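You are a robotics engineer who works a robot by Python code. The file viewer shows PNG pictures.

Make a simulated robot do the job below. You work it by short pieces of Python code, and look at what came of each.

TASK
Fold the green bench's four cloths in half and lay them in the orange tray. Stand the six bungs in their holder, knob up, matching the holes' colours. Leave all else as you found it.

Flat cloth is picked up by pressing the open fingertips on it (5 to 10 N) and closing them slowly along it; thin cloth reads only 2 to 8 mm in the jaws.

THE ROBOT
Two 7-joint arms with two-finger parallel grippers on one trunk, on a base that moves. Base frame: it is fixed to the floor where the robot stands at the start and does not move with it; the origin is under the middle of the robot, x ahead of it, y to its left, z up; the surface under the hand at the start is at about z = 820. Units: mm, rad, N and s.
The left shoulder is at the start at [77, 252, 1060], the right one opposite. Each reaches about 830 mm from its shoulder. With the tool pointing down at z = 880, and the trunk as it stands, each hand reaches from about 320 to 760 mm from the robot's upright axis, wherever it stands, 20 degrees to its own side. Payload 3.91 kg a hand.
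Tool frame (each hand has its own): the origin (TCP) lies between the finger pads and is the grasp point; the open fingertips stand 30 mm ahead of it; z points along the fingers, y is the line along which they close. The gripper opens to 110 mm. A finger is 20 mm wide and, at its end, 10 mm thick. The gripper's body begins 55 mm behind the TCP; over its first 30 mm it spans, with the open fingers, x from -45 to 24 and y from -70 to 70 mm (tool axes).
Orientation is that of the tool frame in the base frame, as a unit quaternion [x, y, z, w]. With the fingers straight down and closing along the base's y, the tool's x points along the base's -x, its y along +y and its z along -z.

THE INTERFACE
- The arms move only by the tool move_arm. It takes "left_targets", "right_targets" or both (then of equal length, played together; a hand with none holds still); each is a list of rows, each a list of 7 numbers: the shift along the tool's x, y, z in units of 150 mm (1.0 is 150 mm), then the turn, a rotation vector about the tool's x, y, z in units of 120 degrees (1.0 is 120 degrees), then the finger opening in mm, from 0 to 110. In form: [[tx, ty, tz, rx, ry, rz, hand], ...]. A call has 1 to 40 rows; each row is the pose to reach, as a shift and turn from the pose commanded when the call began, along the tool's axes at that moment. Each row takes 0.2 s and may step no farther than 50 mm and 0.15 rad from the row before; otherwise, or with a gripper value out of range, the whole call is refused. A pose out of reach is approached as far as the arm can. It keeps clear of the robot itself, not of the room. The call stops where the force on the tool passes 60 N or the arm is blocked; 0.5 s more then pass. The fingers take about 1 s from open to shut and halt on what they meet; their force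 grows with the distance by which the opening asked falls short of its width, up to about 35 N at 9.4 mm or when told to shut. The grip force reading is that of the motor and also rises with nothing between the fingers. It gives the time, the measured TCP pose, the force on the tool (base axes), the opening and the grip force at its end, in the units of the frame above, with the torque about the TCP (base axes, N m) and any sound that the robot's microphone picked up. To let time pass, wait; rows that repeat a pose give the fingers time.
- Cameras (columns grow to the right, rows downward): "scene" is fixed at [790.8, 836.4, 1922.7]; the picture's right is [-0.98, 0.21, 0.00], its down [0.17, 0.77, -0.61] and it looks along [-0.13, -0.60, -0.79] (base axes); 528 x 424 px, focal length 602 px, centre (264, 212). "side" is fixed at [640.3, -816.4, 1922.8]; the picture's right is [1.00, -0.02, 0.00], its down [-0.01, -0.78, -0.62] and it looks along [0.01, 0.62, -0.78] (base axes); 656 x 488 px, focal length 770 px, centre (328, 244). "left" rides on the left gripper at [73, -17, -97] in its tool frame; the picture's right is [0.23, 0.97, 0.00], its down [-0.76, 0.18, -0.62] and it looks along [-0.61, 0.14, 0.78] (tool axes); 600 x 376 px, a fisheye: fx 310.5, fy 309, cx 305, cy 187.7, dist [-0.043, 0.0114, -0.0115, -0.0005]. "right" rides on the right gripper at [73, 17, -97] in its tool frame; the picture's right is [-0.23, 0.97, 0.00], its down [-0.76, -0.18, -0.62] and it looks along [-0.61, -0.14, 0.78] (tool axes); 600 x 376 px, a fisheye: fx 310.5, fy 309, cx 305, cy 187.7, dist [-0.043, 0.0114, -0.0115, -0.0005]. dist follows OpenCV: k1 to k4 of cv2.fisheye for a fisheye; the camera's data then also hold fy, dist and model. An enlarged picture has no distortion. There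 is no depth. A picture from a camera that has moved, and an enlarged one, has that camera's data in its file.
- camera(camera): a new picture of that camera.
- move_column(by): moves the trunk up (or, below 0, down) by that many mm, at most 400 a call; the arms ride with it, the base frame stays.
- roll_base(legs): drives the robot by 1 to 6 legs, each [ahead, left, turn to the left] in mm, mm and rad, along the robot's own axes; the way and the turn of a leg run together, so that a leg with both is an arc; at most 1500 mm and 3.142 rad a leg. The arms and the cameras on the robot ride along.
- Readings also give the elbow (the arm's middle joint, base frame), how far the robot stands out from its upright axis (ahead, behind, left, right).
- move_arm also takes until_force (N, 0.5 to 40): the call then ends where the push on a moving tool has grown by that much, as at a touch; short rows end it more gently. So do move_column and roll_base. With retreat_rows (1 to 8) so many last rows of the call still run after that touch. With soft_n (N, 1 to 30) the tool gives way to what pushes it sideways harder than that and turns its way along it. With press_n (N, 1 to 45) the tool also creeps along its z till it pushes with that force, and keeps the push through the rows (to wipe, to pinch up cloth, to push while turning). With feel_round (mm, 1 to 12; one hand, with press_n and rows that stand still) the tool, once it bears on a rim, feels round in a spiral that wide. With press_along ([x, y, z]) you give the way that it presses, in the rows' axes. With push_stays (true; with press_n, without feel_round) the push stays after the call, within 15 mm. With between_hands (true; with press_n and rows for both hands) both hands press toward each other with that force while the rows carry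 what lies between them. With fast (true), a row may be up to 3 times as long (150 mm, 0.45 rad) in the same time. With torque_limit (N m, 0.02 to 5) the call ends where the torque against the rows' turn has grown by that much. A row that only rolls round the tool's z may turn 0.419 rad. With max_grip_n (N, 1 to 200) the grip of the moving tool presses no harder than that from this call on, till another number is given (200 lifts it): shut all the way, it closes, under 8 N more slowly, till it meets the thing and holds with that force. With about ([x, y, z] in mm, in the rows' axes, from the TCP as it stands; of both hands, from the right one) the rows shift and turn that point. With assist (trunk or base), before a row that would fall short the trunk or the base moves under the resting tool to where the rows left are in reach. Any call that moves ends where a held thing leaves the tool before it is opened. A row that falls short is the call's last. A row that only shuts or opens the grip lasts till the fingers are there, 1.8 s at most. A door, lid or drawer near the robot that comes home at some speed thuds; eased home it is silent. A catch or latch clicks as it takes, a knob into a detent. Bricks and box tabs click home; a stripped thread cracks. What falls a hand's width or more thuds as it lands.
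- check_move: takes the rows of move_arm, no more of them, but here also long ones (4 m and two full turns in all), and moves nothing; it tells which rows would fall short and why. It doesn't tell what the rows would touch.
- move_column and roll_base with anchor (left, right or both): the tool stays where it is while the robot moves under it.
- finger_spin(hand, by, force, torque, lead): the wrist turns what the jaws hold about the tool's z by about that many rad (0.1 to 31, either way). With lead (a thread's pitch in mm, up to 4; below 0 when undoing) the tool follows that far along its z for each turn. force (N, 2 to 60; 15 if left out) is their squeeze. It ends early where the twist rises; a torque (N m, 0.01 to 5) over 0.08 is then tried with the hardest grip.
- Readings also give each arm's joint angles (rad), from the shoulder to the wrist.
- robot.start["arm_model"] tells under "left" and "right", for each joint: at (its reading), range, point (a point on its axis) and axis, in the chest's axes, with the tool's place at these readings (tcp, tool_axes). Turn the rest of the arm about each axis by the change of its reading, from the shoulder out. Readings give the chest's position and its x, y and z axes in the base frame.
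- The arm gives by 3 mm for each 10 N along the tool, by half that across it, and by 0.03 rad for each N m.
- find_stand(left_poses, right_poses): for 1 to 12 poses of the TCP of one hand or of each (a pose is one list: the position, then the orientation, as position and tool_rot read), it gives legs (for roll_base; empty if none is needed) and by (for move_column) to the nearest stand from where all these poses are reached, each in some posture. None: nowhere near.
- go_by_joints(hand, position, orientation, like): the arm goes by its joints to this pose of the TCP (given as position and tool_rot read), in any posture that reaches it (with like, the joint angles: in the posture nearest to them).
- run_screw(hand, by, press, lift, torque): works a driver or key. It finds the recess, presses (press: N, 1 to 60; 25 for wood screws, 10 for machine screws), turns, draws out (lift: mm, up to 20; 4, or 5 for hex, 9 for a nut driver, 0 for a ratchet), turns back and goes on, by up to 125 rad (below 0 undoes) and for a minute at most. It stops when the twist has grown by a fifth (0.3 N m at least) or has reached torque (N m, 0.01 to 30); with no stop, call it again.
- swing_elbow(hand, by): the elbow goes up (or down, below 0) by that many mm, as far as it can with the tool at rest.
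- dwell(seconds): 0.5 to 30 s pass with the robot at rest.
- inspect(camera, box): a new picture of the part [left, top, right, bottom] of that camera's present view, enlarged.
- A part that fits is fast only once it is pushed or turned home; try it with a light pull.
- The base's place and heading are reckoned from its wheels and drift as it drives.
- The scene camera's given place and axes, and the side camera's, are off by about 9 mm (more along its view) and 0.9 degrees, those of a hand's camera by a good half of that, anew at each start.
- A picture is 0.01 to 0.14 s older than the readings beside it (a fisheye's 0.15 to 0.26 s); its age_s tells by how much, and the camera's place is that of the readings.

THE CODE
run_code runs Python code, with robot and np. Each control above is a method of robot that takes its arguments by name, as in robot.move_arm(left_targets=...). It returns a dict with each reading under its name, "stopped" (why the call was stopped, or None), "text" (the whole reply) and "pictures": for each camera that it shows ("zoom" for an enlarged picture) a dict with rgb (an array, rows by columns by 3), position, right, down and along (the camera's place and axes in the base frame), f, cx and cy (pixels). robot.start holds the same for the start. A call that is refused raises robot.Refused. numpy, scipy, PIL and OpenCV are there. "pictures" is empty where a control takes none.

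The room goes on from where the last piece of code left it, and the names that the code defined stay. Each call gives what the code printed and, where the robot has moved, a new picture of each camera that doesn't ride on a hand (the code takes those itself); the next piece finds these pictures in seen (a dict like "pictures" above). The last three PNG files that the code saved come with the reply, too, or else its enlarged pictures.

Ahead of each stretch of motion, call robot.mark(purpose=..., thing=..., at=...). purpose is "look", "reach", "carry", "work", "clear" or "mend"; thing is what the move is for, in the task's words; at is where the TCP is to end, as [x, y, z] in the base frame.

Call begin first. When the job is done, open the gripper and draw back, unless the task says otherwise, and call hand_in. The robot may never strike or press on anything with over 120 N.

Request:
begin()

```text
The code runs in /workdir/runs/start0.
clock: 0.0
left_position: [480.1, 301.4, 996.4]
left_tool_rot: [-0.001, 1.0, 0.002, 0.003]
left_contact_force: [0.0, 0.0, 0.0]
left_torque: [0.0, 0.0, 0.0]
left_gripper_width: 110.0
left_grasp_force: 0.0
left_joint angles: [-0.101, 2.286, 0.771, 1.89, 2.075, -1.379, 0.756]
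left_elbow: [238.9, 490.1, 1230.0]
right_position: [453.9, -169.7, 991.2]
right_tool_rot: [0.002, 1.0, -0.005, 0.003]
right_contact_force: [0.0, 0.0, 0.0]
right_torque: [0.0, 0.0, 0.0]
right_gripper_width: 110.0
right_grasp_force: 0.1
right_joint angles: [2.428, 0.724, -1.545, 1.974, -1.29, 1.691, -1.869]
right_elbow: [335.1, -450.1, 1138.0]
trunk travel left (down, up): [-322.0, 192.0]
robot x, y, heading: [-1.2, -0.3, -0.0]
stands out: [530.0, 310.0, 570.0, 510.0]
chest position: [60.4, 0.0, 1070.3]
chest axes: [[0.8442, 0.0, -0.536], [0.0, 1.0, 0.0], [0.536, 0.0, 0.8442]]
at 0 s; pictures: scene, side
```

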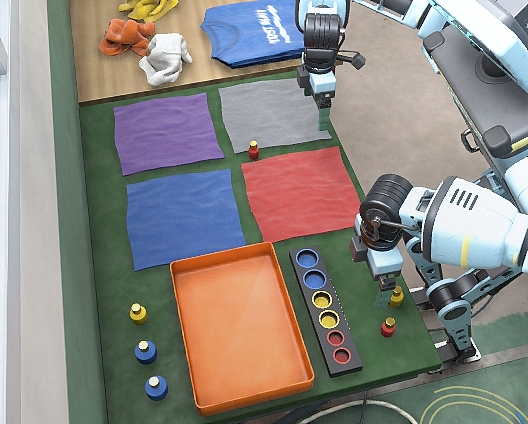

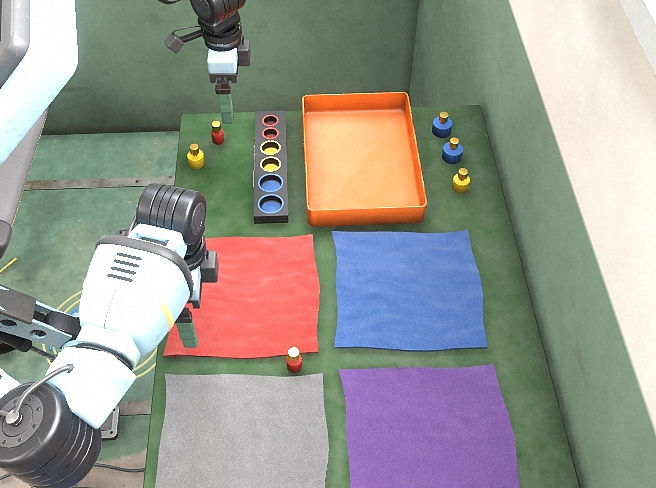

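```python
import numpy as np, cv2, os
from PIL import Image
print(os.getcwd())
print({k:(v if k not in('pictures','arm_model','text') else '...') for k,v in robot.start.items()})
print(robot.start['arm_model'])
P0={}
for c in ['scene','side','left','right']:
    r=robot.camera(camera=c)
    print(r['text'])
    for k,p in r['pictures'].items():
        P0[c]=p
        print(c,k,{a:b for a,b in p.items() if a!='rgb'})
Image.fromarray(P0['left']['rgb']).resize((1200,752),Image.LANCZOS).save('l.png')
Image.fromarray(P0['right']['rgb']).resize((1200,752),Image.LANCZOS).save('r.png')
```

```text
/workdir/runs/start0
{'stopped': None, 'text': '...', 'clock': 0.0, 'left_position': [480.1, 301.4, 996.4], 'left_tool_rot': [-0.001, 1.0, 0.002, 0.003], 'left_contact_force': [0.0, 0.0, 0.0], 'left_torque': [0.0, 0.0, 0.0], 'left_gripper_width': 110.0, 'left_grasp_force': 0.0, 'left_joint angles': [-0.101, 2.286, 0.771, 1.89, 2.075, -1.379, 0.756], 'left_elbow': [238.9, 490.1, 1230.0], 'right_position': [453.9, -169.7, 991.2], 'right_tool_rot': [0.002, 1.0, -0.005, 0.003], 'right_contact_force': [0.0, 0.0, 0.0], 'right_torque': [0.0, 0.0, 0.0], 'right_gripper_width': 110.0, 'right_grasp_force': 0.1, 'right_joint angles': [2.428, 0.724, -1.545, 1.974, -1.29, 1.691, -1.869], 'right_elbow': [335.1, -450.1, 1138.0], 'trunk travel left (down, up)': [-322.0, 192.0], 'robot x, y, heading': [-1.2, -0.3, -0.0], 'stands out': [530.0, 310.0, 570.0, 510.0], 'chest position': [60.4, 0.0, 1070.3], 'chest axes': [[0.8442, 0.0, -0.536], [0.0, 1.0, 0.0], [0.536, 0.0, 0.8442]], 'pictures': '...', 'arm_model': '...'}
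{'left': {'at': [-0.10105, 2.28603, 0.77213, 1.88984, 2.07502, -1.37916, 0.75625], 'range': [[-1.15192, 2.96706], [-0.40143, 2.56563], [-2.56563, 2.56563], [0.03491, 2.51327], [-2.86234, 2.86234], [-2.00713, 2.00713], [-3.00197, 3.00197]], 'point': [[20.0, 182.0, 0.0], [20.0, 252.0, 0.0], [26.6, 327.4, 65.1], [65.0, 489.5, 230.7], [143.5, 440.7, 275.6], [291.1, 300.5, 322.5], [320.8, 300.7, 276.2]], 'axis': [[0.0, -1.0, 0.0], [0.9949, 0.0, -0.1009], [-0.0662, -0.755, -0.6524], [0.6396, 0.4698, -0.6085], [-0.7065, 0.6712, -0.2244], [-0.5743, -0.729, -0.3724], [-0.5405, -0.004, 0.8413]], 'slides': [False, False, False, False, False, False, False], 'tcp': [393.8, 301.3, 162.6], 'tool_axes': [[-0.8413, -0.0024, -0.5405], [-0.0042, 1.0, 0.0021], [0.5405, 0.004, -0.8413]]}, 'right': {'at': [2.42828, 0.72414, -1.54409, 1.97344, -1.28997, 1.69122, -1.86942], 'range': [[-1.15192, 2.96706], [-0.40143, 2.56563], [-2.56563, 2.56563], [0.03491, 2.51327], [-2.86234, 2.86234], [-2.00713, 2.00713], [-3.00197, 3.00197]], 'point': [[20.0, -182.0, 0.0], [20.0, -252.0, 0.0], [68.9, -318.1, 56.6], [195.5, -450.0, 204.1], [232.4, -366.3, 250.8], [271.7, -168.1, 304.1], [301.4, -168.5, 257.8]], 'axis': [[0.0, -1.0, 0.0], [0.7562, 0.0, -0.6544], [0.4902, -0.6625, 0.5664], [-0.7675, -0.02, 0.6408], [0.1881, 0.9485, 0.2549], [-0.8015, 0.2982, -0.5183], [0.5409, -0.0079, -0.841]], 'slides': [False, False, False, False, False, False, False], 'tcp': [374.5, -169.6, 144.3], 'tool_axes': [[-0.841, 0.0042, -0.541], [0.0078, 1.0, -0.0044], [0.5409, -0.0079, -0.841]]}}
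taken
scene scene {'position': array([ 790.8,  836.4, 1922.7]), 'right': array([-0.9779,  0.2092,  0.    ]), 'down': array([ 0.1655,  0.7736, -0.6117]), 'along': array([-0.128 , -0.5981, -0.7911]), 'f': 601.9, 'cx': 264.0, 'cy': 212.0, 'age_s': 0.097}
taken
side side {'position': array([ 640.3, -816.4, 1922.8]), 'right': array([ 0.9998, -0.0176,  0.    ]), 'down': array([-0.0138, -0.7812, -0.6242]), 'along': array([ 0.011 ,  0.6241, -0.7813]), 'f': 770.5, 'cx': 328.0, 'cy': 244.0, 'age_s': 0.08}
taken
left left {'position': array([ 405.9,  284.4, 1092.4]), 'right': array([-0.2304,  0.9731,  0.0024]), 'down': array([0.7572, 0.1777, 0.6286]), 'along': array([ 0.6113,  0.1468, -0.7777]), 'f': 310.5, 'cx': 305.0, 'cy': 187.7, 'fy': 309.0, 'dist': array([-0.043 ,  0.0114, -0.0115, -0.0005]), 'model': 'fisheye', 'age_s': 0.243}
taken
right right {'position': array([ 379.5, -151.8, 1087.5]), 'right': array([ 0.2304,  0.973 , -0.0063]), 'down': array([ 0.7569, -0.1752,  0.6297]), 'along': array([ 0.6117, -0.1499, -0.7768]), 'f': 310.5, 'cx': 305.0, 'cy': 187.7, 'fy': 309.0, 'dist': array([-0.043 ,  0.0114, -0.0115, -0.0005]), 'model': 'fisheye', 'age_s': 0.23}
at 0 s; pictures: l.png, r.png
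```

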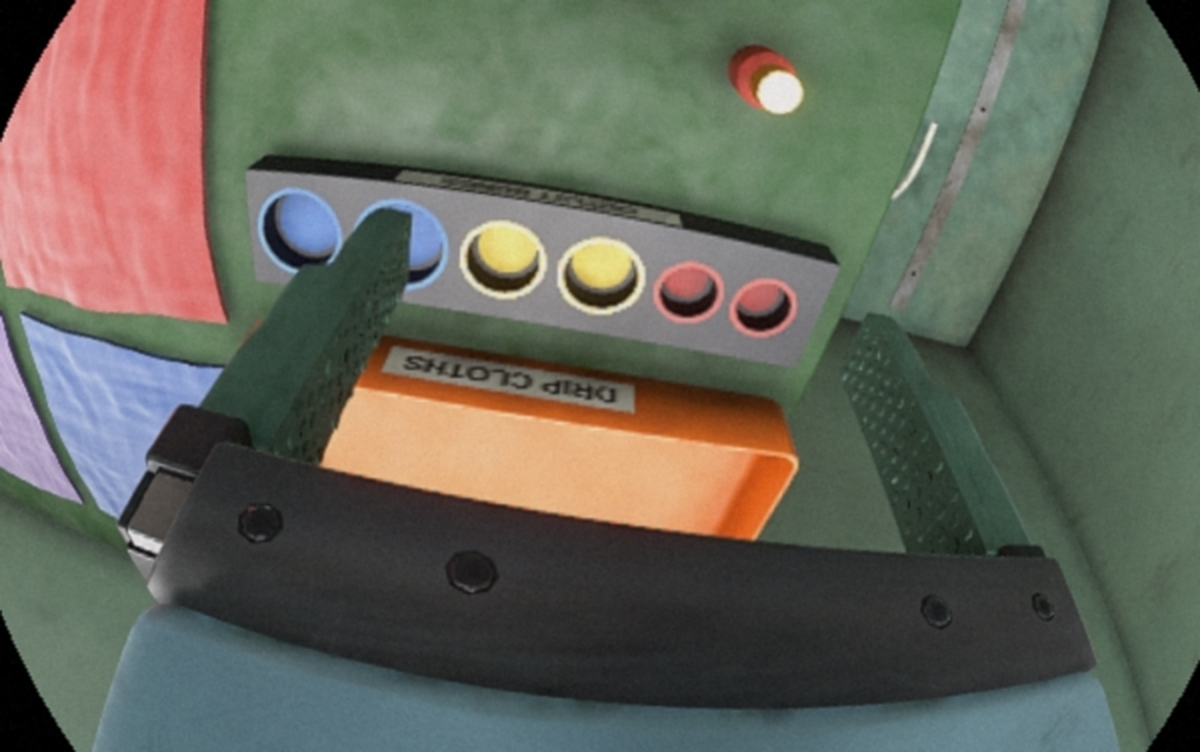

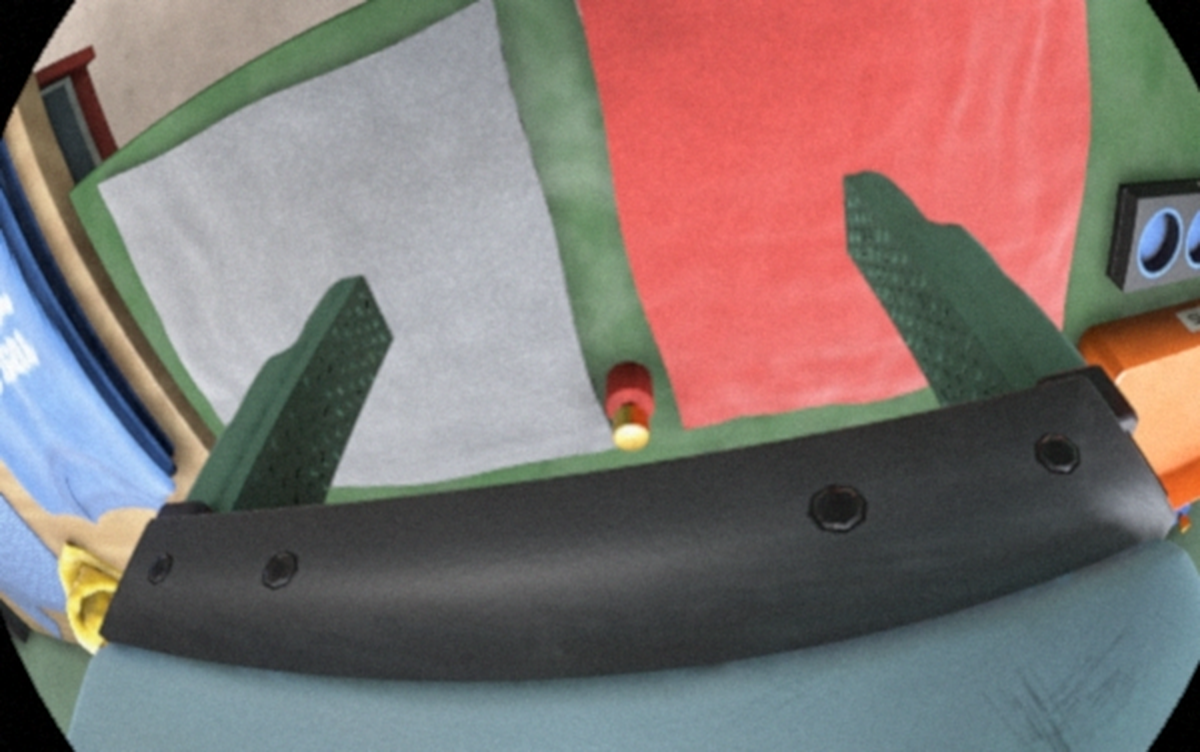

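```python
def zoom(cam,box,name=None):
    r=robot.inspect(camera=cam,box=box)
    p=r['pictures']['zoom']
    if name: Image.fromarray(p['rgb']).save(name)
    return p
Z={}
Z['sA']=zoom('side',[170,80,340,250],'a.png')
Z['sB']=zoom('side',[390,80,520,210],'b.png')
Z['cA']=zoom('scene',[270,230,440,400],'c.png')
for k,p in Z.items(): print(k,p['rgb'].shape,{a:b for a,b in p.items() if a!='rgb'})
```

```text
sA (488, 656, 3) {'position': array([ 640.3, -816.4, 1922.8]), 'right': array([ 0.9998, -0.0176,  0.    ]), 'down': array([-0.0138, -0.7812, -0.6242]), 'along': array([ 0.011 ,  0.6241, -0.7813]), 'f': 2211.8, 'cx': 537.6, 'cy': 470.8, 'age_s': 0.08}
sB (488, 656, 3) {'position': array([ 640.3, -816.4, 1922.8]), 'right': array([ 0.9998, -0.0176,  0.    ]), 'down': array([-0.0138, -0.7812, -0.6242]), 'along': array([ 0.011 ,  0.6241, -0.7813]), 'f': 2892.3, 'cx': -148.7, 'cy': 615.6, 'age_s': 0.08}
cA (424, 528, 3) {'position': array([ 790.8,  836.4, 1922.7]), 'right': array([-0.9779,  0.2092,  0.    ]), 'down': array([ 0.1655,  0.7736, -0.6117]), 'along': array([-0.128 , -0.5981, -0.7911]), 'f': 1501.1, 'cx': 37.0, 'cy': -44.9, 'age_s': 0.097}
at 0 s; pictures: a.png, b.png, c.png
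```

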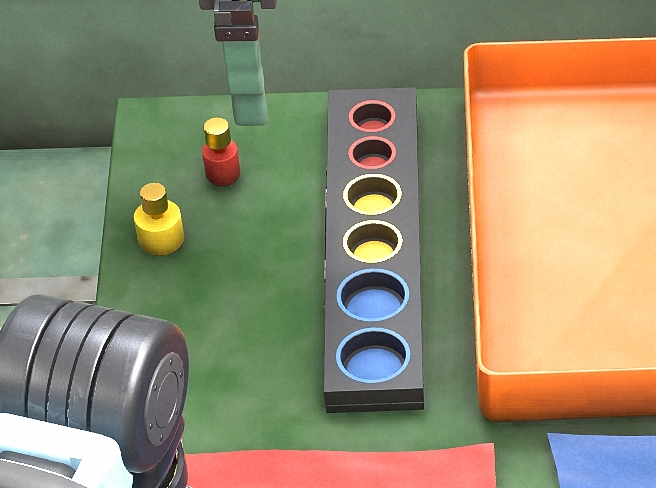

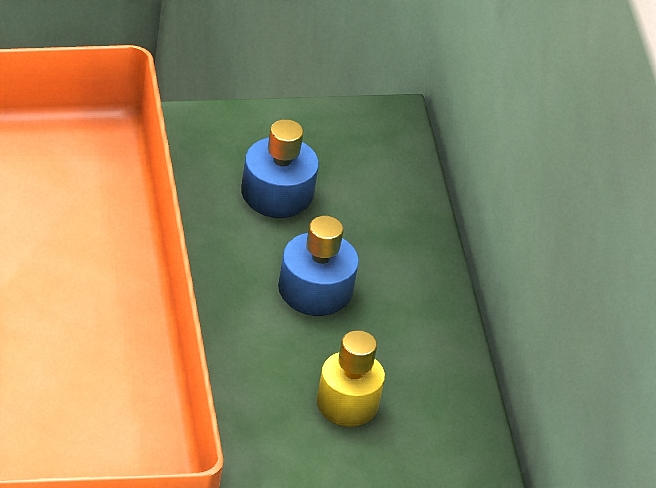

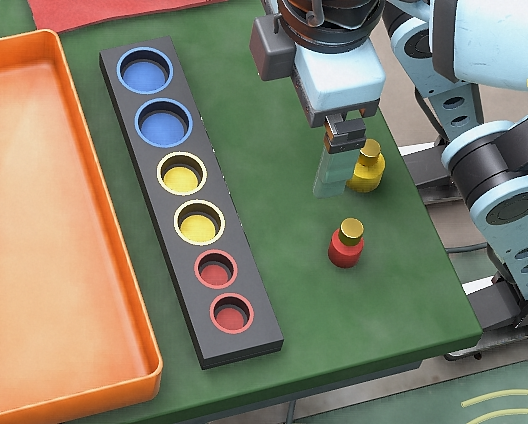

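```python
Z['cB']=zoom('scene',[100,285,230,415],'a.png')
Z['cC']=zoom('scene',[200,65,380,255],'b.png')
Z['cD']=zoom('scene',[95,80,275,280],'c.png')
for k in ['cB','cC','cD']: print(k,{a:b for a,b in Z[k].items() if a in('f','cx','cy')})
```

```text
cB {'f': 1963.0, 'cx': 586.9, 'cy': -238.1}
cC {'f': 1343.1, 'cx': 206.0, 'cy': 328.0}
cD {'f': 1275.9, 'cx': 431.5, 'cy': 279.8}
at 0 s; pictures: a.png, b.png, c.png
```

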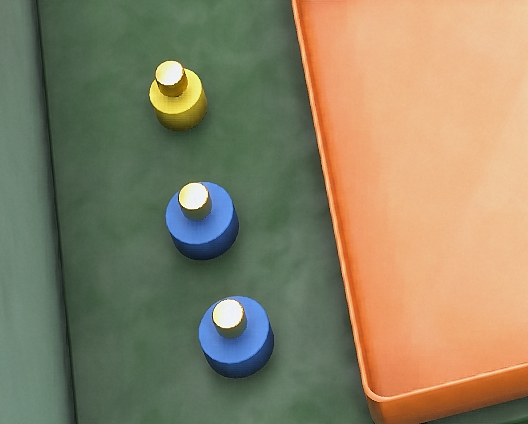

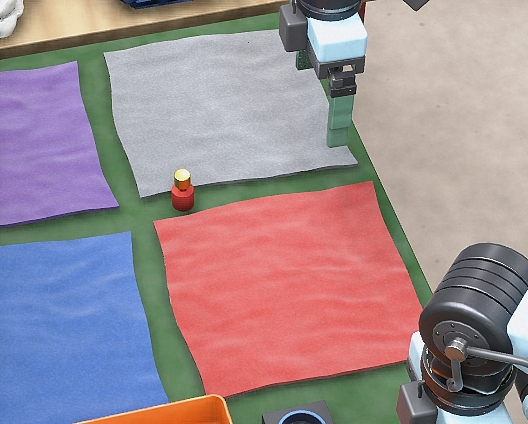

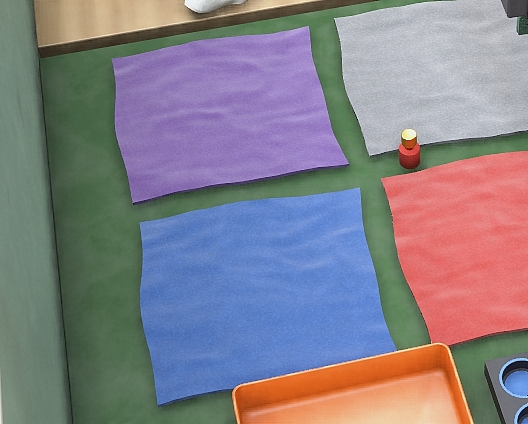

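```python
Z['sC']=zoom('side',[140,220,350,390],'a.png')
Z['sD']=zoom('side',[315,215,535,390],'b.png')
Z['sE']=zoom('side',[285,80,445,240],'c.png')
for k in ['sC','sD','sE']: print(k,{a:b for a,b in Z[k].items() if a in('f','cx','cy')})
```

```text
sC {'f': 2211.8, 'cx': 566.3, 'cy': 68.9}
sD {'f': 2148.6, 'cx': 57.5, 'cy': 80.9}
sE {'f': 2350.0, 'cx': 215.2, 'cy': 500.2}
at 0 s; pictures: a.png, b.png, c.png
```

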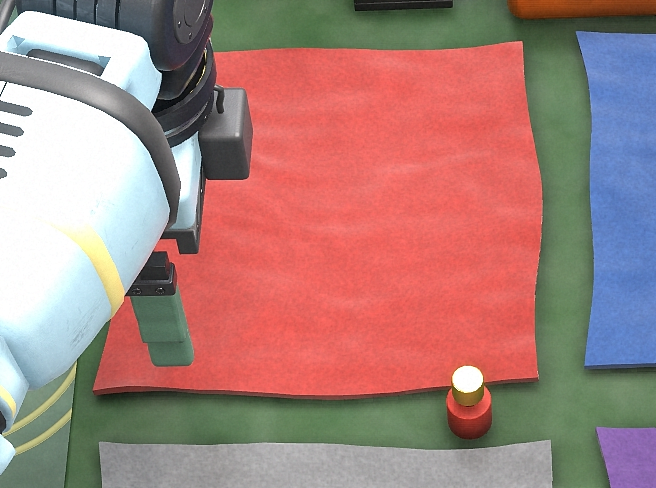

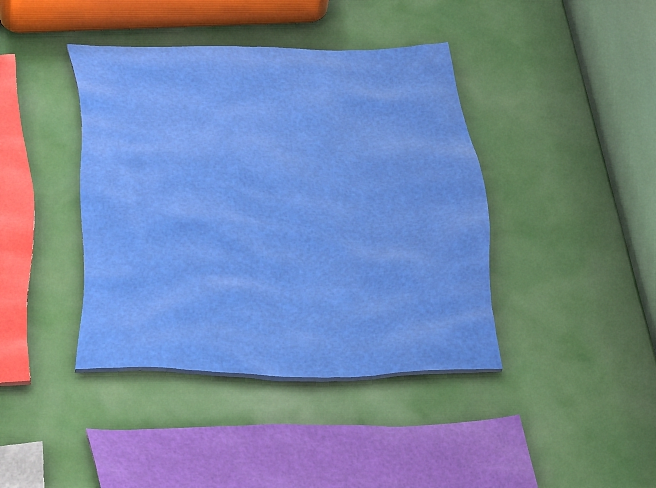

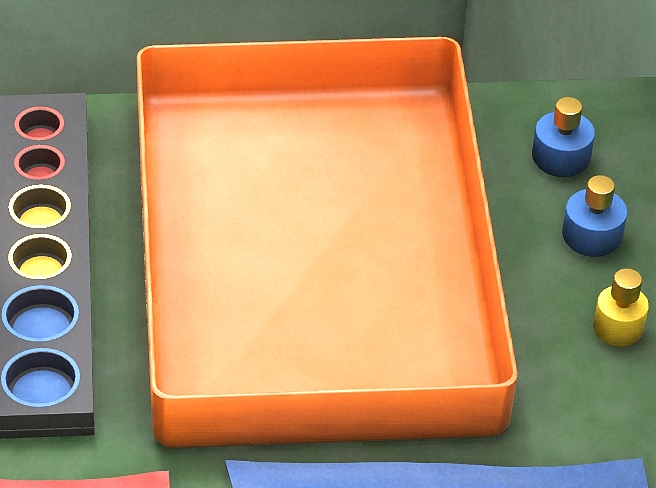

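```python
from scipy.spatial.transform import Rotation as Rot
from scipy.optimize import least_squares
np.set_printoptions(precision=1,suppress=True,linewidth=160)
def ray_cam(p,u,v):
    if p.get('model')=='fisheye':
        x=(u-p['cx'])/p['f']; y=(v-p['cy'])/p['fy']; td=np.hypot(x,y); k=p['dist']; t=td
        for _ in range(30):
            t=t-(t*(1+k[0]*t**2+k[1]*t**4+k[2]*t**6+k[3]*t**8)-td)/(1+3*k[0]*t**2+5*k[1]*t**4+7*k[2]*t**6+9*k[3]*t**8)
        s=np.sin(t)/max(td,1e-9); return np.array([x*s,y*s,np.cos(t)])
    d=np.array([(u-p['cx'])/p['f'],(v-p['cy'])/p['f'],1.]); return d/np.linalg.norm(d)
def axes(p): return np.array([p['right'],p['down'],p['along']],float).T
def ray(p,u,v):
    d=axes(p)@ray_cam(p,u,v); return np.array(p['position'],float),d/np.linalg.norm(d)
def onz(p,u,v,z):
    o,d=ray(p,u,v); return o+d*(z-o[2])/d[2]
def proj(p,X):
    c=(np.atleast_2d(X)-p['position'])@axes(p)
    if p.get('model')=='fisheye':
        r=np.hypot(c[:,0],c[:,1]); t=np.arctan2(r,c[:,2]); k=p['dist']
        td=t*(1+k[0]*t**2+k[1]*t**4+k[2]*t**6+k[3]*t**8)
        o=np.c_[p['cx']+p['f']*td*c[:,0]/r,p['cy']+p['fy']*td*c[:,1]/r]
    else: o=np.c_[p['cx']+p['f']*c[:,0]/c[:,2],p['cy']+p['f']*c[:,1]/c[:,2]]
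    return o if np.ndim(X)>1 else o[0]
def tri(obs):
    A=np.zeros((3,3));b=np.zeros(3);R=[]
    for p,u,v in obs:
        o,d=ray(p,u,v);M=np.eye(3)-np.outer(d,d);A+=M;b+=M@o;R.append((o,M))
    X=np.linalg.solve(A,b); return X,[round(float(np.linalg.norm(M@(X-o))),1) for o,M in R]
Z['L']=P0['left'];Z['R']=P0['right']
h=lambda u,v:((u+.5)/2-.5,(v+.5)/2-.5)
F={
'hR1':[('sA',372,115.5),('cA',231.5,313.5),('L',*h(763.5,307))],
'hR2':[('sA',372.5,152),('cA',216,269.5),('L',*h(688.5,292))],
'hY1':[('sA',372.5,194),('cA',199,222),('L',*h(601.5,275))],
'hY2':[('sA',372.5,241.5),('cA',182,173),('L',*h(503,259.5))],
'hB1':[('sA',373,294.5),('cA',164,122.5)],
'hB2':[('sA',373.5,354.5),('cA',145,70),('L',*h(299,230)),('R',*h(1159,242))],
'r1':[('sA',216.5,126),('cA',352,227.5),('L',*h(779,91))],
'y1':[('sA',152.5,191),('cA',370.5,147)],
'b1':[('sB',286.5,130),('cB',228,314)],
'b2':[('sB',325,226),('cB',193.5,196)],
'y2':[('sB',358.5,343),('cB',169.5,74)],
'r2':[('sC',467.5,378),('cC',182,175),('R',*h(632,436))],
'redNE':[('sC',522,42),('cC',207,398),('L',*h(226,322))],
'redSE':[('sC',538,378),('cC',154,221),('R',*h(683,428))],
'redSW':[('sC',94,390),('cC',373,181)],
'greyNE':[('sC',551,440),('cC',141,196),('R',*h(614,446))],
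'greyNW':[('sC',99,442),('cC',358,162)],
'blueNW':[('sD',67,44),('L',*h(20,312))],
'blueNE':[('sD',448,42),('cD',158,403)],
'blueSE':[('sD',502,369),('cD',140,222)],
'blueSW':[('sD',76,369),('cD',360,187)],
'purNW':[('sD',86,429),('cD',349,163)],
'purNE':[('sD',520,415),('cD',133,202)],
'holdNE':[('sA',415,88),('cA',203,360),('L',*h(797,366))],
'holdNW':[('sA',329,90),('cA',283,339),('L',*h(838,264))],
'holdSW':[('sA',325,391),('cA',170,37),('L',*h(246,169)),('R',*h(1140,184))],
'holdSE':[('sA',423,389),('cA',100,50)],
'benchNW':[('sA',118,98),('cA',482,332)],
}
for k,o in F.items():
    X,e=tri([(Z[c],u,v) for c,u,v in o[:2]]); X2,e2=tri([(Z[c],u,v) for c,u,v in o]); print(k,X,e,X2,e2)
```

```text
hR1 [540.9 386.7 831.8] [0.6, 0.6] [542.6 390.2 836.2] [5.8, 1.9, 6.6]
hR2 [542.3 348.5 831.8] [0.7, 0.7] [544.1 351.9 835.4] [5.2, 2.2, 6.2]
hY1 [543.8 305.5 832. ] [0.4, 0.4] [545.5 309.3 834.6] [4.7, 2.5, 6.0]
hY2 [545.2 259.2 831.8] [0.4, 0.4] [547.2 262.6 834. ] [4.3, 2.6, 5.8]
hB1 [547.1 209.2 831.9] [0.3, 0.3] [547.1 209.2 831.9] [0.3, 0.3]
hB2 [549.2 154.7 832.3] [0.1, 0.1] [550.7 157.4 833.6] [3.3, 1.9, 3.8, 1.1]
r1 [434.1 348.3 858.7] [0.8, 0.8] [435.3 352.2 860.9] [4.5, 2.8, 5.9]
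y1 [395.3 282.8 859.7] [0.8, 0.8] [395.3 282.8 859.7] [0.8, 0.8]
b1 [898.8 372.  854.6] [0.1, 0.1] [898.8 372.  854.6] [0.1, 0.1]
b2 [911.  296.  855.1] [0.3, 0.3] [911.  296.  855.1] [0.3, 0.3]
y2 [918.3 211.3 853.9] [0.4, 0.4] [918.3 211.3 853.9] [0.4, 0.4]
r2 [ 598.1 -183.4  856.4] [1.5, 1.5] [ 598.5 -188.   858.7] [3.4, 5.0, 6.4]
redNE [628.7  88.3 818.5] [1.0, 1.0] [630.4  91.4 818.5] [3.6, 2.7, 5.1]
redSE [ 636.1 -159.7  815.4] [0.6, 0.6] [ 637.  -164.2  818.3] [2.9, 5.3, 6.8]
redSW [ 382.  -165.1  818.6] [0.6, 0.6] [ 382.  -165.1  818.6] [0.6, 0.6]
greyNE [ 643.2 -200.1  815.4] [0.7, 0.7] [ 643.4 -206.   818.3] [4.0, 6.3, 8.3]
greyNW [ 389.2 -198.5  817.8] [1.4, 1.4] [ 389.2 -198.5  817.8] [1.4, 1.4]
blueNW [624.7  -4.  911.7] [40.4, 40.4] [624.7  -4.  911.7] [40.4, 40.4]
blueNE [917.8  96.6 815.8] [0.1, 0.1] [917.8  96.6 815.8] [0.1, 0.1]
blueSE [ 918.2 -154.2  812.1] [0.5, 0.5] [ 918.2 -154.2  812.1] [0.5, 0.5]
blueSW [ 663.7 -151.6  815.2] [0.7, 0.7] [ 663.7 -151.6  815.2] [0.7, 0.7]
purNW [ 669.2 -192.1  814.8] [1.2, 1.2] [ 669.2 -192.1  814.8] [1.2, 1.2]
purNE [ 923.9 -185.9  812.6] [0.4, 0.4] [ 923.9 -185.9  812.6] [0.4, 0.4]
holdNE [572.  417.7 829.9] [0.1, 0.1] [573.4 421.6 835.5] [6.9, 1.6, 7.6]
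holdNW [508.5 415.  831.6] [0.8, 0.8] [509.9 418.3 836. ] [5.6, 1.8, 6.3]
holdSW [518.5 124.8 830.8] [0.0, 0.0] [517.7 127.8 831.8] [3.0, 2.4, 5.4, 7.7]
holdSE [582.2 125.3 830.9] [0.1, 0.1] [582.2 125.3 830.9] [0.1, 0.1]
benchNW [348.8 433.8 809.9] [1.2, 1.2] [348.8 433.8 809.9] [1.2, 1.2]
at 0 s; pictures: none, as the robot has not moved
```

```python
Z['cE']=zoom('scene',[155,230,335,420],'a.png')
Z['cF']=zoom('scene',[340,180,528,424],'b.png')
Z['sF']=zoom('side',[0,200,230,488],'c.png')
for k in ['cE','cF','sF']: print(k,{a:b for a,b in Z[k].items() if a in('f','cx','cy')})
```

```text
cE {'f': 1343.1, 'cx': 306.4, 'cy': -40.2}
cF {'f': 1045.8, 'cx': 69.2, 'cy': 55.6}
sF {'f': 1305.5, 'cx': 555.8, 'cy': 74.6}
at 0 s; pictures: a.png, b.png, c.png
```

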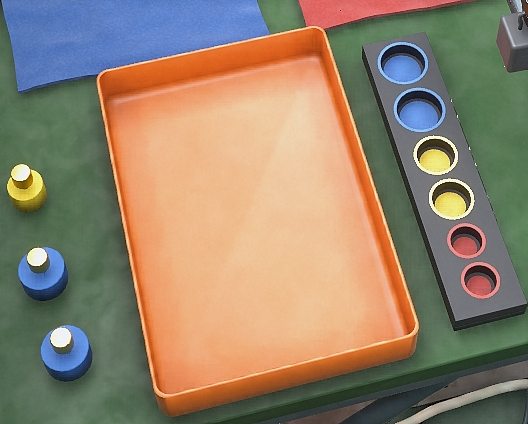

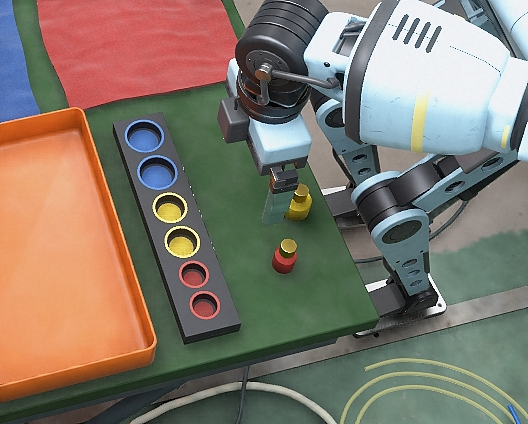

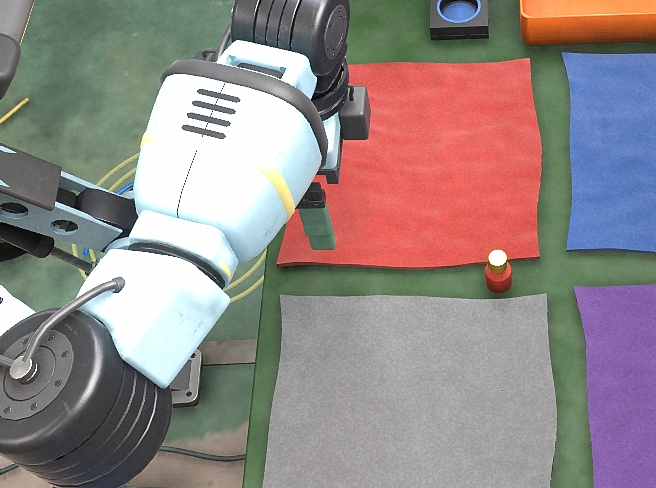

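```python
F['blueNW']=[('sD',67,44)]
F['blueSW'].append(('L',*h(20,312)))
F['holdSW']=F['holdSW'][:3]
F['greySE']=[('cC',105,52)]
F['greySW']=[('R',*h(98,183))]
F['greyNW']
F['purSW']=[('cD',308,27)]; F['purSE']=[('cD',112,58)]
F['redNW']=[]
del F['redNW']
F['trNW']=[('sE',139.5,50),('cE',417,329)]
F['trNE']=[('sE',456,40.5),('cE',157,392)]
F['trSE']=[('sE',514,382),('cE',100,74)]
F['trSW']=[('sE',154,394),('cE',323,29)]
camof=lambda c:{'s':0,'c':1,'L':2,'R':3}[c[0]]
def adj(p,d):
    q=dict(p); R=Rot.from_rotvec(d[3:]).as_matrix()
    q['position']=np.array(p['position'])+d[:3]
    for a in('right','down','along'): q[a]=R@np.array(p[a])
    return q
keys=list(F)
grp={}
for k in keys:
    if k[:3] in('red','gre','blu','pur'): grp[k]=0
    elif k[0]=='h': grp[k]=1
    elif k in('r1','r2','y1','y2','b1','b2'): grp[k]=2
    elif k[:2]=='tr': grp[k]=3
    else: grp[k]=4
zg0=np.array([818,835,860,865,813.])
X0=np.array([onz(Z[F[k][0][0]],*F[k][0][1:],zg0[grp[k]])[:2] for k in keys])
def res(x):
    D=x[:24].reshape(4,6); zg=x[24:29]; XY=x[29:].reshape(-1,2); r=[]
    for i,k in enumerate(keys):
        X=np.r_[XY[i],zg[grp[k]]]
        for c,u,v in F[k]:
            s=(1.0 if c in 'LR' else 1.2)*(2 if grp[k] in(0,3) else 1)
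            r+=list((proj(adj(Z[c],D[camof(c)]),X)-[u,v])/s)
    for j in range(4):
        sp,sr=(6,0.009) if j<2 else (3.5,0.006)
        r+=list(D[j,:3]/sp)+list(D[j,3:]/sr)
    return np.array(r)
s=least_squares(res,np.r_[np.zeros(24),zg0,X0.ravel()],x_scale='jac')
D=s.x[:24].reshape(4,6); zg=s.x[24:29]; XY=s.x[29:].reshape(-1,2)
print(np.c_[D[:,:3],np.degrees(D[:,3:])],zg,np.sqrt(np.mean(s.fun**2)),np.abs(s.fun).max())
W={k:np.r_[XY[i],zg[grp[k]]] for i,k in enumerate(keys)}
for k in W: print(k,W[k])
qd=[0,1,0,0]
def Rtool(xdir,zdir=(0,0,-1)):
    z=np.array(zdir,float);z/=np.linalg.norm(z);x=np.array(xdir,float);x=x-z*(x@z);x/=np.linalg.norm(x)
    return Rot.from_matrix(np.c_[x,np.cross(z,x),z])
RL=Rtool([0,1,0]);RR=Rtool([0,-1,0])
def pose(p,R): return [float(a) for a in p]+[float(a) for a in R.as_quat()]
for nm,(x,y) in dict(red=(508,-37),grey=(516,-326),blue=(790,-28),pur=(796,-316),tray=(780,275),tray2=(660,275)).items():
    r=robot.find_stand(left_poses=[pose([x,y+80,850],RL),pose([x,y+80,1030],RL)],right_poses=[pose([x,y-80,850],RR),pose([x,y-80,1030],RR)])
    print(nm,r['text'])
```

```text
[[-5.4 -3.   4.5  0.2 -0.2 -0.1]
 [-3.6  3.4  1.7 -0.4 -0.4 -0.3]
 [-1.3 -6.2  0.5 -0.5 -0.  -0.1]
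 [ 4.3  6.  -2.6  0.1 -0.1  0.2]] [826.5 840.6 866.5 868.6 817.7] 0.415780259486112 1.7602245219986143
hR1 [542.3 385.8 840.6]
hR2 [543.5 347.4 840.6]
hY1 [544.7 304.8 840.6]
hY2 [546.  258.4 840.6]
hB1 [547.5 208.3 840.6]
hB2 [549.2 154.  840.6]
r1 [435.2 348.  866.5]
y1 [396.  282.9 866.5]
b1 [898.5 369.3 866.5]
b2 [910.5 293.4 866.5]
y2 [917.3 208.5 866.5]
r2 [ 596.5 -185.1  866.5]
redNE [628.1  88.  826.5]
redSE [ 635.3 -161.8  826.5]
redSW [ 381.5 -165.5  826.5]
greyNE [ 642.  -202.7  826.5]
greyNW [ 388.4 -199.1  826.5]
blueNW [662.9  97.2 826.5]
blueNE [917.   94.2 826.5]
blueSE [ 915.9 -157.6  826.5]
blueSW [ 662.6 -153.5  826.5]
purNW [ 667.7 -194.2  826.5]
purNE [ 921.7 -189.1  826.5]
holdNE [573.2 416.8 840.6]
holdNW [509.8 413.9 840.6]
holdSW [518.8 123.5 840.6]
holdSE [582.3 124.  840.6]
benchNW [350.8 433.5 817.7]
greySE [ 639.5 -452.8  826.5]
greySW [ 381.5 -450.2  826.5]
purSW [ 677.5 -442.7  826.5]
purSE [ 929.3 -439.8  826.5]
trNW [611.2 427.1 868.6]
trNE [828.  433.1 868.6]
trSE [836.6 120.6 868.6]
trSW [620.  115.  868.6]
red legs: []
by: 0.0
grey legs: [[150.0, -150.0, 0.0]]
by: 0.0
blue legs: [[300.0, 0.0, 0.0]]
by: 0.0
pur legs: [[300.0, -225.0, 0.0]]
by: 0.0
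tray legs: [[300.0, 75.0, 0.0], [0.0, 0.0, 0.262]]
by: 100.0
tray2 legs: [[300.0, 75.0, 0.0]]
by: 0.0
at 0 s; pictures: scene, side
```

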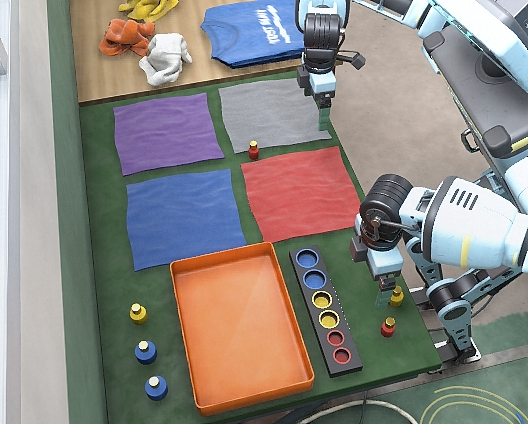

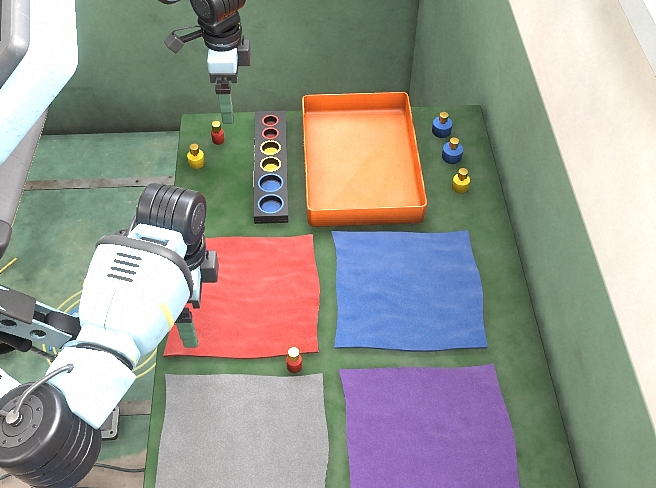

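```python
DC={'side':D[0].copy(),'scene':D[1].copy()}
def fx(p,cam): return adj(p,DC[cam])
Z['cG']=zoom('scene',[400,240,528,380],'a.png')
Z['cH']=zoom('scene',[340,0,528,220],'b.png')
Z['sG']=zoom('side',[0,0,200,260],'c.png')
sc=fx(P0['scene'],'scene'); sd=fx(P0['side'],'side')
for uv in [(440,365),(480,357),(472,335),(412,305),(412,290)]:
    print(uv,onz(sc,*uv,10))
for z in (300,400,500): print(z,onz(sc,455,312,z),onz(sc,427,275,z))
print(onz(sc,440,362,820),onz(sc,340,150,820),onz(sc,78,105,820),onz(sc,300,68,820),onz(sd,482,105,820),onz(sd,145,487,820),onz(sd,575,487,820))
print(onz(sd,110,410,0),onz(sd,118,437,0))
```

```text
(440, 365) [ 42.9 141.6  10. ]
(480, 357) [-100.2  144.1   10. ]
(472, 335) [-108.3   62.3   10. ]
(412, 305) [ 51.7 -94.6  10. ]
(412, 290) [  29.2 -153.2   10. ]
300 [ 45.2  98.  300. ] [ 78.1 -44.  300. ]
400 [ 90.9 143.7 400. ] [121.7  10.4 400. ]
500 [136.6 189.4 500. ] [165.4  64.8 500. ]
[355.4 431.2 820. ] [ 379.3 -158.4  820. ] [1023.2 -478.3  820. ] [ 396.5 -495.1  820. ] [995.9 451.  820. ] [ 378.6 -383.1  820. ] [1011.2 -394.   820. ]
[ 65.2 157.5   0. ] [99.  78.1  0. ]
at 0 s; pictures: a.png, b.png, c.png
```

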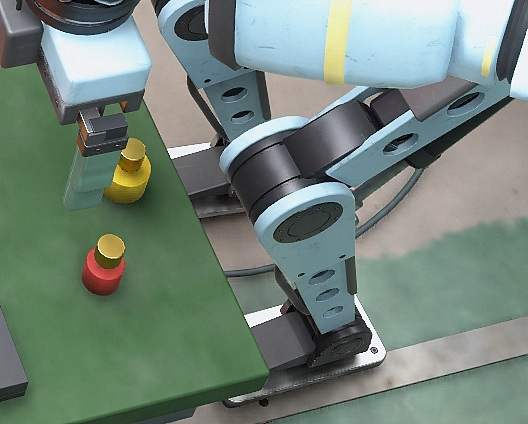

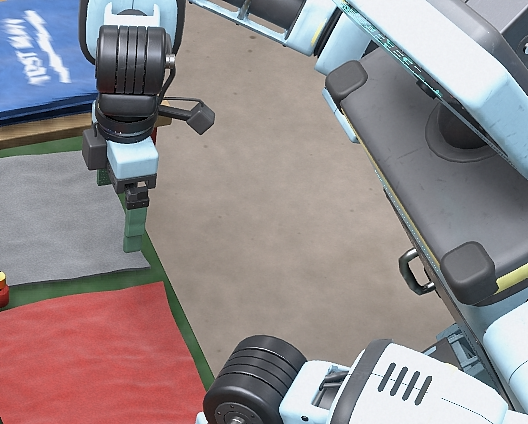

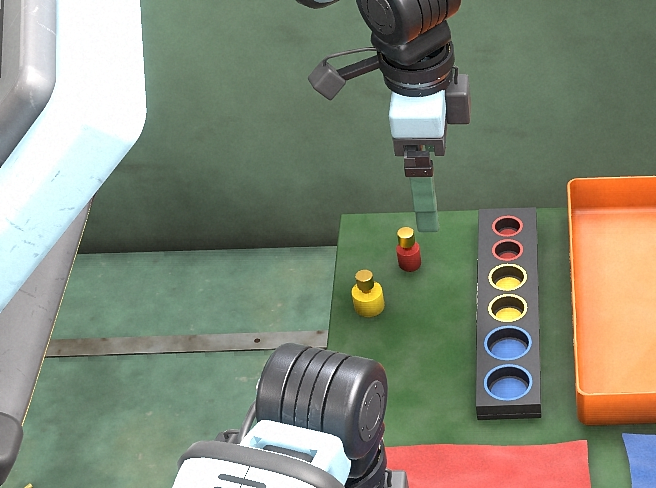

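```python
def ortho(p,z,x0,x1,y0,y1,s=1.0):
    # picture: up = +x, left = +y
    xs=np.arange(x1,x0,-1/s); ys=np.arange(y1,y0,-1/s)
    X,Y=np.meshgrid(xs,ys,indexing='ij')
    uv=proj(p,np.c_[X.ravel(),Y.ravel(),np.full(X.size,z)]).astype(np.float32)
    im=cv2.remap(p['rgb'],uv[:,0].reshape(X.shape),uv[:,1].reshape(X.shape),cv2.INTER_CUBIC)
    return im,X,Y
def grid(im,x0,x1,y0,y1,s=1.0,step=50):
    im=im.copy()
    for x in range(int(np.ceil(x0/step))*step,int(x1)+1,step):
        r=int(round((x1-x)*s)); o=im.copy(); cv2.line(o,(0,r),(im.shape[1],r),(255,255,255),1); im=cv2.addWeighted(im,.7,o,.3,0); cv2.putText(im,str(x),(2,r-2),0,0.4,(255,255,0),1)
    for y in range(int(np.ceil(y0/step))*step,int(y1)+1,step):
        c=int(round((y1-y)*s)); o=im.copy(); cv2.line(o,(c,0),(c,im.shape[0]),(255,255,255),1); im=cv2.addWeighted(im,.7,o,.3,0); cv2.putText(im,str(y),(c+2,12),0,0.4,(255,255,0),1)
    return im
B=(340,1000,-500,460)
a,_,_=ortho(sc,825,*B); b,_,_=ortho(sd,825,*B)
Image.fromarray(grid(a,*B)).save('a.png'); Image.fromarray(grid(b,*B)).save('b.png')
ST=robot.start
def cur(h,r=None):
    r=r or ST
    return np.array(r[h+'_position'],float),Rot.from_quat(r[h+'_tool_rot'])
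def row(p0,R0,p,R,g):
    return [float(v) for v in np.r_[R0.inv().apply(np.array(p,float)-p0)/150,(R0.inv()*R).as_rotvec()/np.radians(120),g]]
for nm,Rr in (('out',RR),('same',RL)):
    l=[row(*cur('left'),[508,60,900],RL,50),row(*cur('left'),[508,60,852],RL,50),row(*cur('left'),[508,60,1030],RL,50)]
    r=[row(*cur('right'),[508,-135,900],Rr,50),row(*cur('right'),[508,-135,852],Rr,50),row(*cur('right'),[508,-135,1030],Rr,50)]
    o=robot.check_move(left_targets=l,right_targets=r); print(nm,o)
```

```text
out {'stopped': None, 'text': 'left hand would fall short: row 1, 2, 3 (row 1: joint 2 at its end (1 is at the shoulder); short by 77.0 mm and 0.471 rad; another posture of the arm reaches the last pose; with assist the robot looks for a place from which the rows are in reach)\nright hand would fall short: row 1, 2, 3 (row 1: joint 7 at its end (1 is at the shoulder); short by 33.0 mm and 0.454 rad; another posture of the arm reaches the last pose; with assist the robot looks for a place from which the rows are in reach)', 'left hand would fall short': 'row 1, 2, 3 (row 1: joint 2 at its end (1 is at the shoulder); short by 77.0 mm and 0.471 rad; another posture of the arm reaches the last pose; with assist the robot looks for a place from which the rows are in reach)', 'right hand would fall short': 'row 1, 2, 3 (row 1: joint 7 at its end (1 is at the shoulder); short by 33.0 mm and 0.454 rad; another posture of the arm reaches the last pose; with assist the robot looks for a place from which the rows are in reach)', 'pictures': {}}
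same {'stopped': None, 'text': 'left hand would fall short: row 1, 2, 3 (row 1: joint 2 at its end (1 is at the shoulder); short by 77.0 mm and 0.471 rad; another posture of the arm reaches the last pose; with assist the robot looks for a place from which the rows are in reach)', 'left hand would fall short': 'row 1, 2, 3 (row 1: joint 2 at its end (1 is at the shoulder); short by 77.0 mm and 0.471 rad; another posture of the arm reaches the last pose; with assist the robot looks for a place from which the rows are in reach)', 'pictures': {}}
at 0 s; pictures: scene, side, a.png, b.png
```

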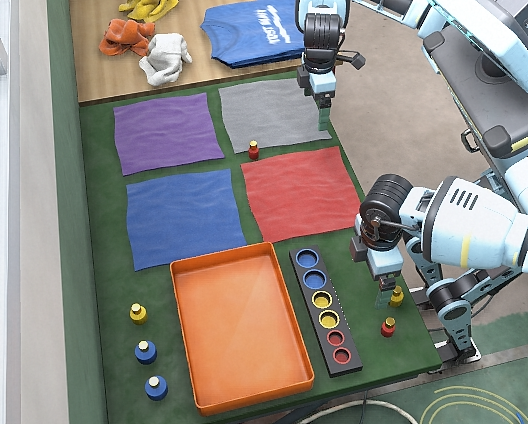

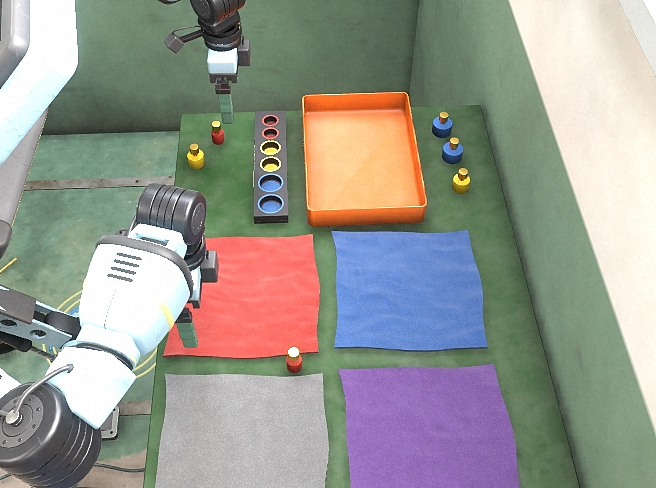

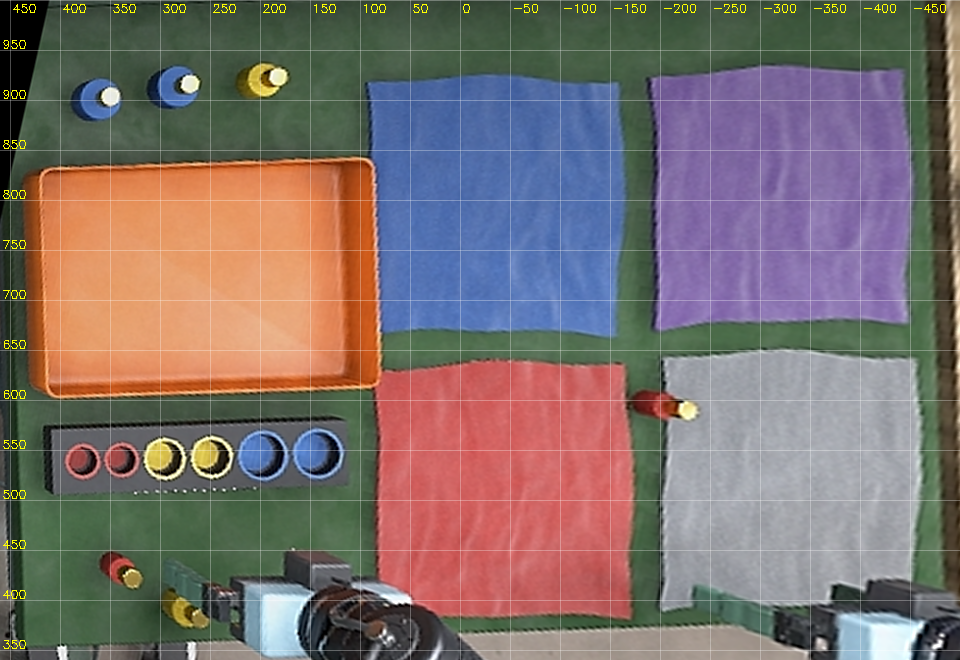

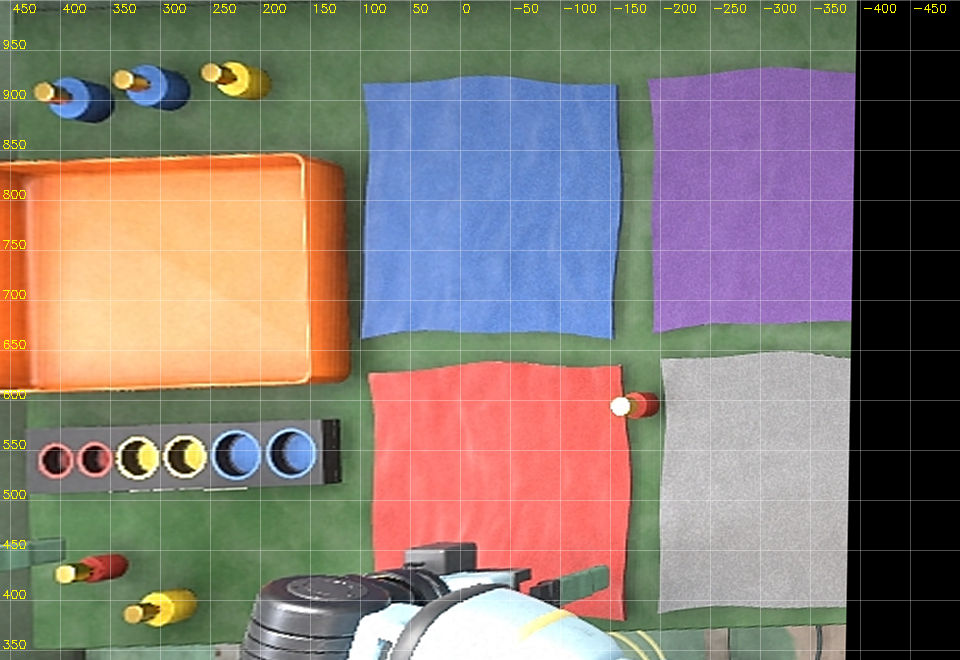

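```python
AM=robot.start['arm_model']
def fk_c(h,q):
    m=AM[h]; R=np.eye(3); t=np.zeros(3); pts=[];axs=[]
    for i in range(7):
        a=np.array(m['axis'][i]);a/=np.linalg.norm(a);p=np.array(m['point'][i])
        pts.append(R@p+t);axs.append(R@a)
        Ri=Rot.from_rotvec(a*(q[i]-m['at'][i])).as_matrix()
        t=R@(p-Ri@p)+t; R=R@Ri
    T=np.array(m['tool_axes']).T
    return R@np.array(m['tcp'])+t,R@T,np.array(pts),np.array(axs)
def chest(r,off=(0,0,0)):
    return np.array(r['chest position'])+np.array(off),np.array(r['chest axes']).T
def fk(h,q,ch):
    p,R,pts,axs=fk_c(h,q); c,C=ch
    return c+C@p,C@R,c+pts@C.T,axs@C.T
ch0=chest(robot.start)
for hd in('left','right'):
    p,R,pts,_=fk(hd,robot.start[hd+'_joint angles'],ch0); print(p,pts[3],pts[5],Rot.from_matrix(R).as_quat())
LIM=np.array(AM['left']['range'])
def ik(h,p,R,ch,q0,ez=None,w=0.3):
    Rm=R.as_matrix()
    def f(q):
        pp,RR_,pts,_=fk(h,q,ch)
        r=[*(pp-p),*(Rot.from_matrix(Rm.T@RR_).as_rotvec()*300),*((q-q0)*w)]
        if ez is not None: r.append((pts[3][2]-ez)*0.05)
        return r
    s=least_squares(f,np.clip(q0,LIM[:,0]+.02,LIM[:,1]-.02),bounds=(LIM[:,0]+.01,LIM[:,1]-.01))
    return s.x,np.linalg.norm(s.fun[:6]),fk(h,s.x,ch)[2][3]
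rng=np.random.default_rng(0)
np.set_printoptions(precision=2)
def allsol(h,p,R,ch,ez,n=25):
    out=[]
    for _ in range(n):
        q,e,el=ik(h,np.array(p,float),R,ch,rng.uniform(LIM[:,0],LIM[:,1]),ez,w=0.02)
        if e<1.5 and abs(el[2]-ez)<30 and not any(np.abs(q-o[0]).max()<.3 for o in out): out.append((q,el))
    return out
for hd,p,R in(('left',[508,60,852],RL),('right',[508,-135,852],RL),('right',[508,-135,852],RR)):
    for ez in(1000,1100):
        print(hd,R.apply([1,0,0]),ez)
        for q,el in allsol(hd,p,R,ch0,ez): print('   ',q,el)
```

```text
[479.9 301.5 996.2] [ 238.9  489.5 1230.2] [ 479.1  300.7 1186.2] [-0.  1.  0.  0.]
[ 453.7 -169.6  990.9] [ 334.9 -450.  1137.7] [ 452.7 -168.  1181. ] [ 0.  1. -0.  0.]
left [0. 1. 0.] 1000
    [ 1.93  0.37 -1.36  1.68 -1.75  1.73  2.85] [ 393.11  343.43 1000.  ]
    [ 1.93  0.37 -1.36  1.68  1.39 -1.73 -0.29] [ 393.12  343.4  1000.  ]
left [0. 1. 0.] 1100
    [ 2.28  0.36 -1.81  1.68 -1.45  1.37  2.86] [ 396.54  341.98 1100.  ]
    [ 2.28  0.36 -1.81  1.68  1.69 -1.37 -0.28] [ 396.55  341.95 1100.  ]
right [0. 1. 0.] 1000
    [ 1.91  0.57 -1.33  1.79  1.41 -1.72  2.76] [ 367.52 -406.51 1000.  ]
    [ 1.91  0.57 -1.33  1.79 -1.73  1.72 -0.38] [ 367.51 -406.52 1000.  ]
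    [-1.12  2.56  1.67  1.8   1.48 -1.63  2.77] [ 369.29 -411.22 1027.44]
    [-1.13  2.56  1.67  1.8  -1.66  1.63 -0.37] [ 369.28 -411.22 1027.36]
right [0. 1. 0.] 1100
    [ 2.3   0.56 -1.83  1.79 -1.47  1.37 -0.37] [ 371.32 -405.52 1100.  ]
    [ 2.3   0.56 -1.83  1.79  1.67 -1.37  2.77] [ 371.32 -405.51 1100.  ]
right [ 0. -1.  0.] 1000
    [-1.13  2.56  1.68  1.8  -1.66  1.63  2.77] [ 369.17 -411.23 1026.43]
    [-1.13  2.56  1.68  1.8   1.48 -1.63 -0.37] [ 369.18 -411.23 1026.51]
    [ 1.91  0.57 -1.33  1.79  1.41 -1.72 -0.38] [ 367.44 -406.66 1000.  ]
    [ 1.91  0.57 -1.33  1.79 -1.73  1.72  2.76] [ 367.43 -406.67 1000.  ]
right [ 0. -1.  0.] 1100
    [ 2.3   0.56 -1.83  1.79 -1.47  1.37  2.77] [ 371.24 -405.67 1100.  ]
    [ 2.3   0.56 -1.83  1.79  1.67 -1.37 -0.37] [ 371.25 -405.66 1100.  ]
at 0 s; pictures: none, as the robot has not moved
```

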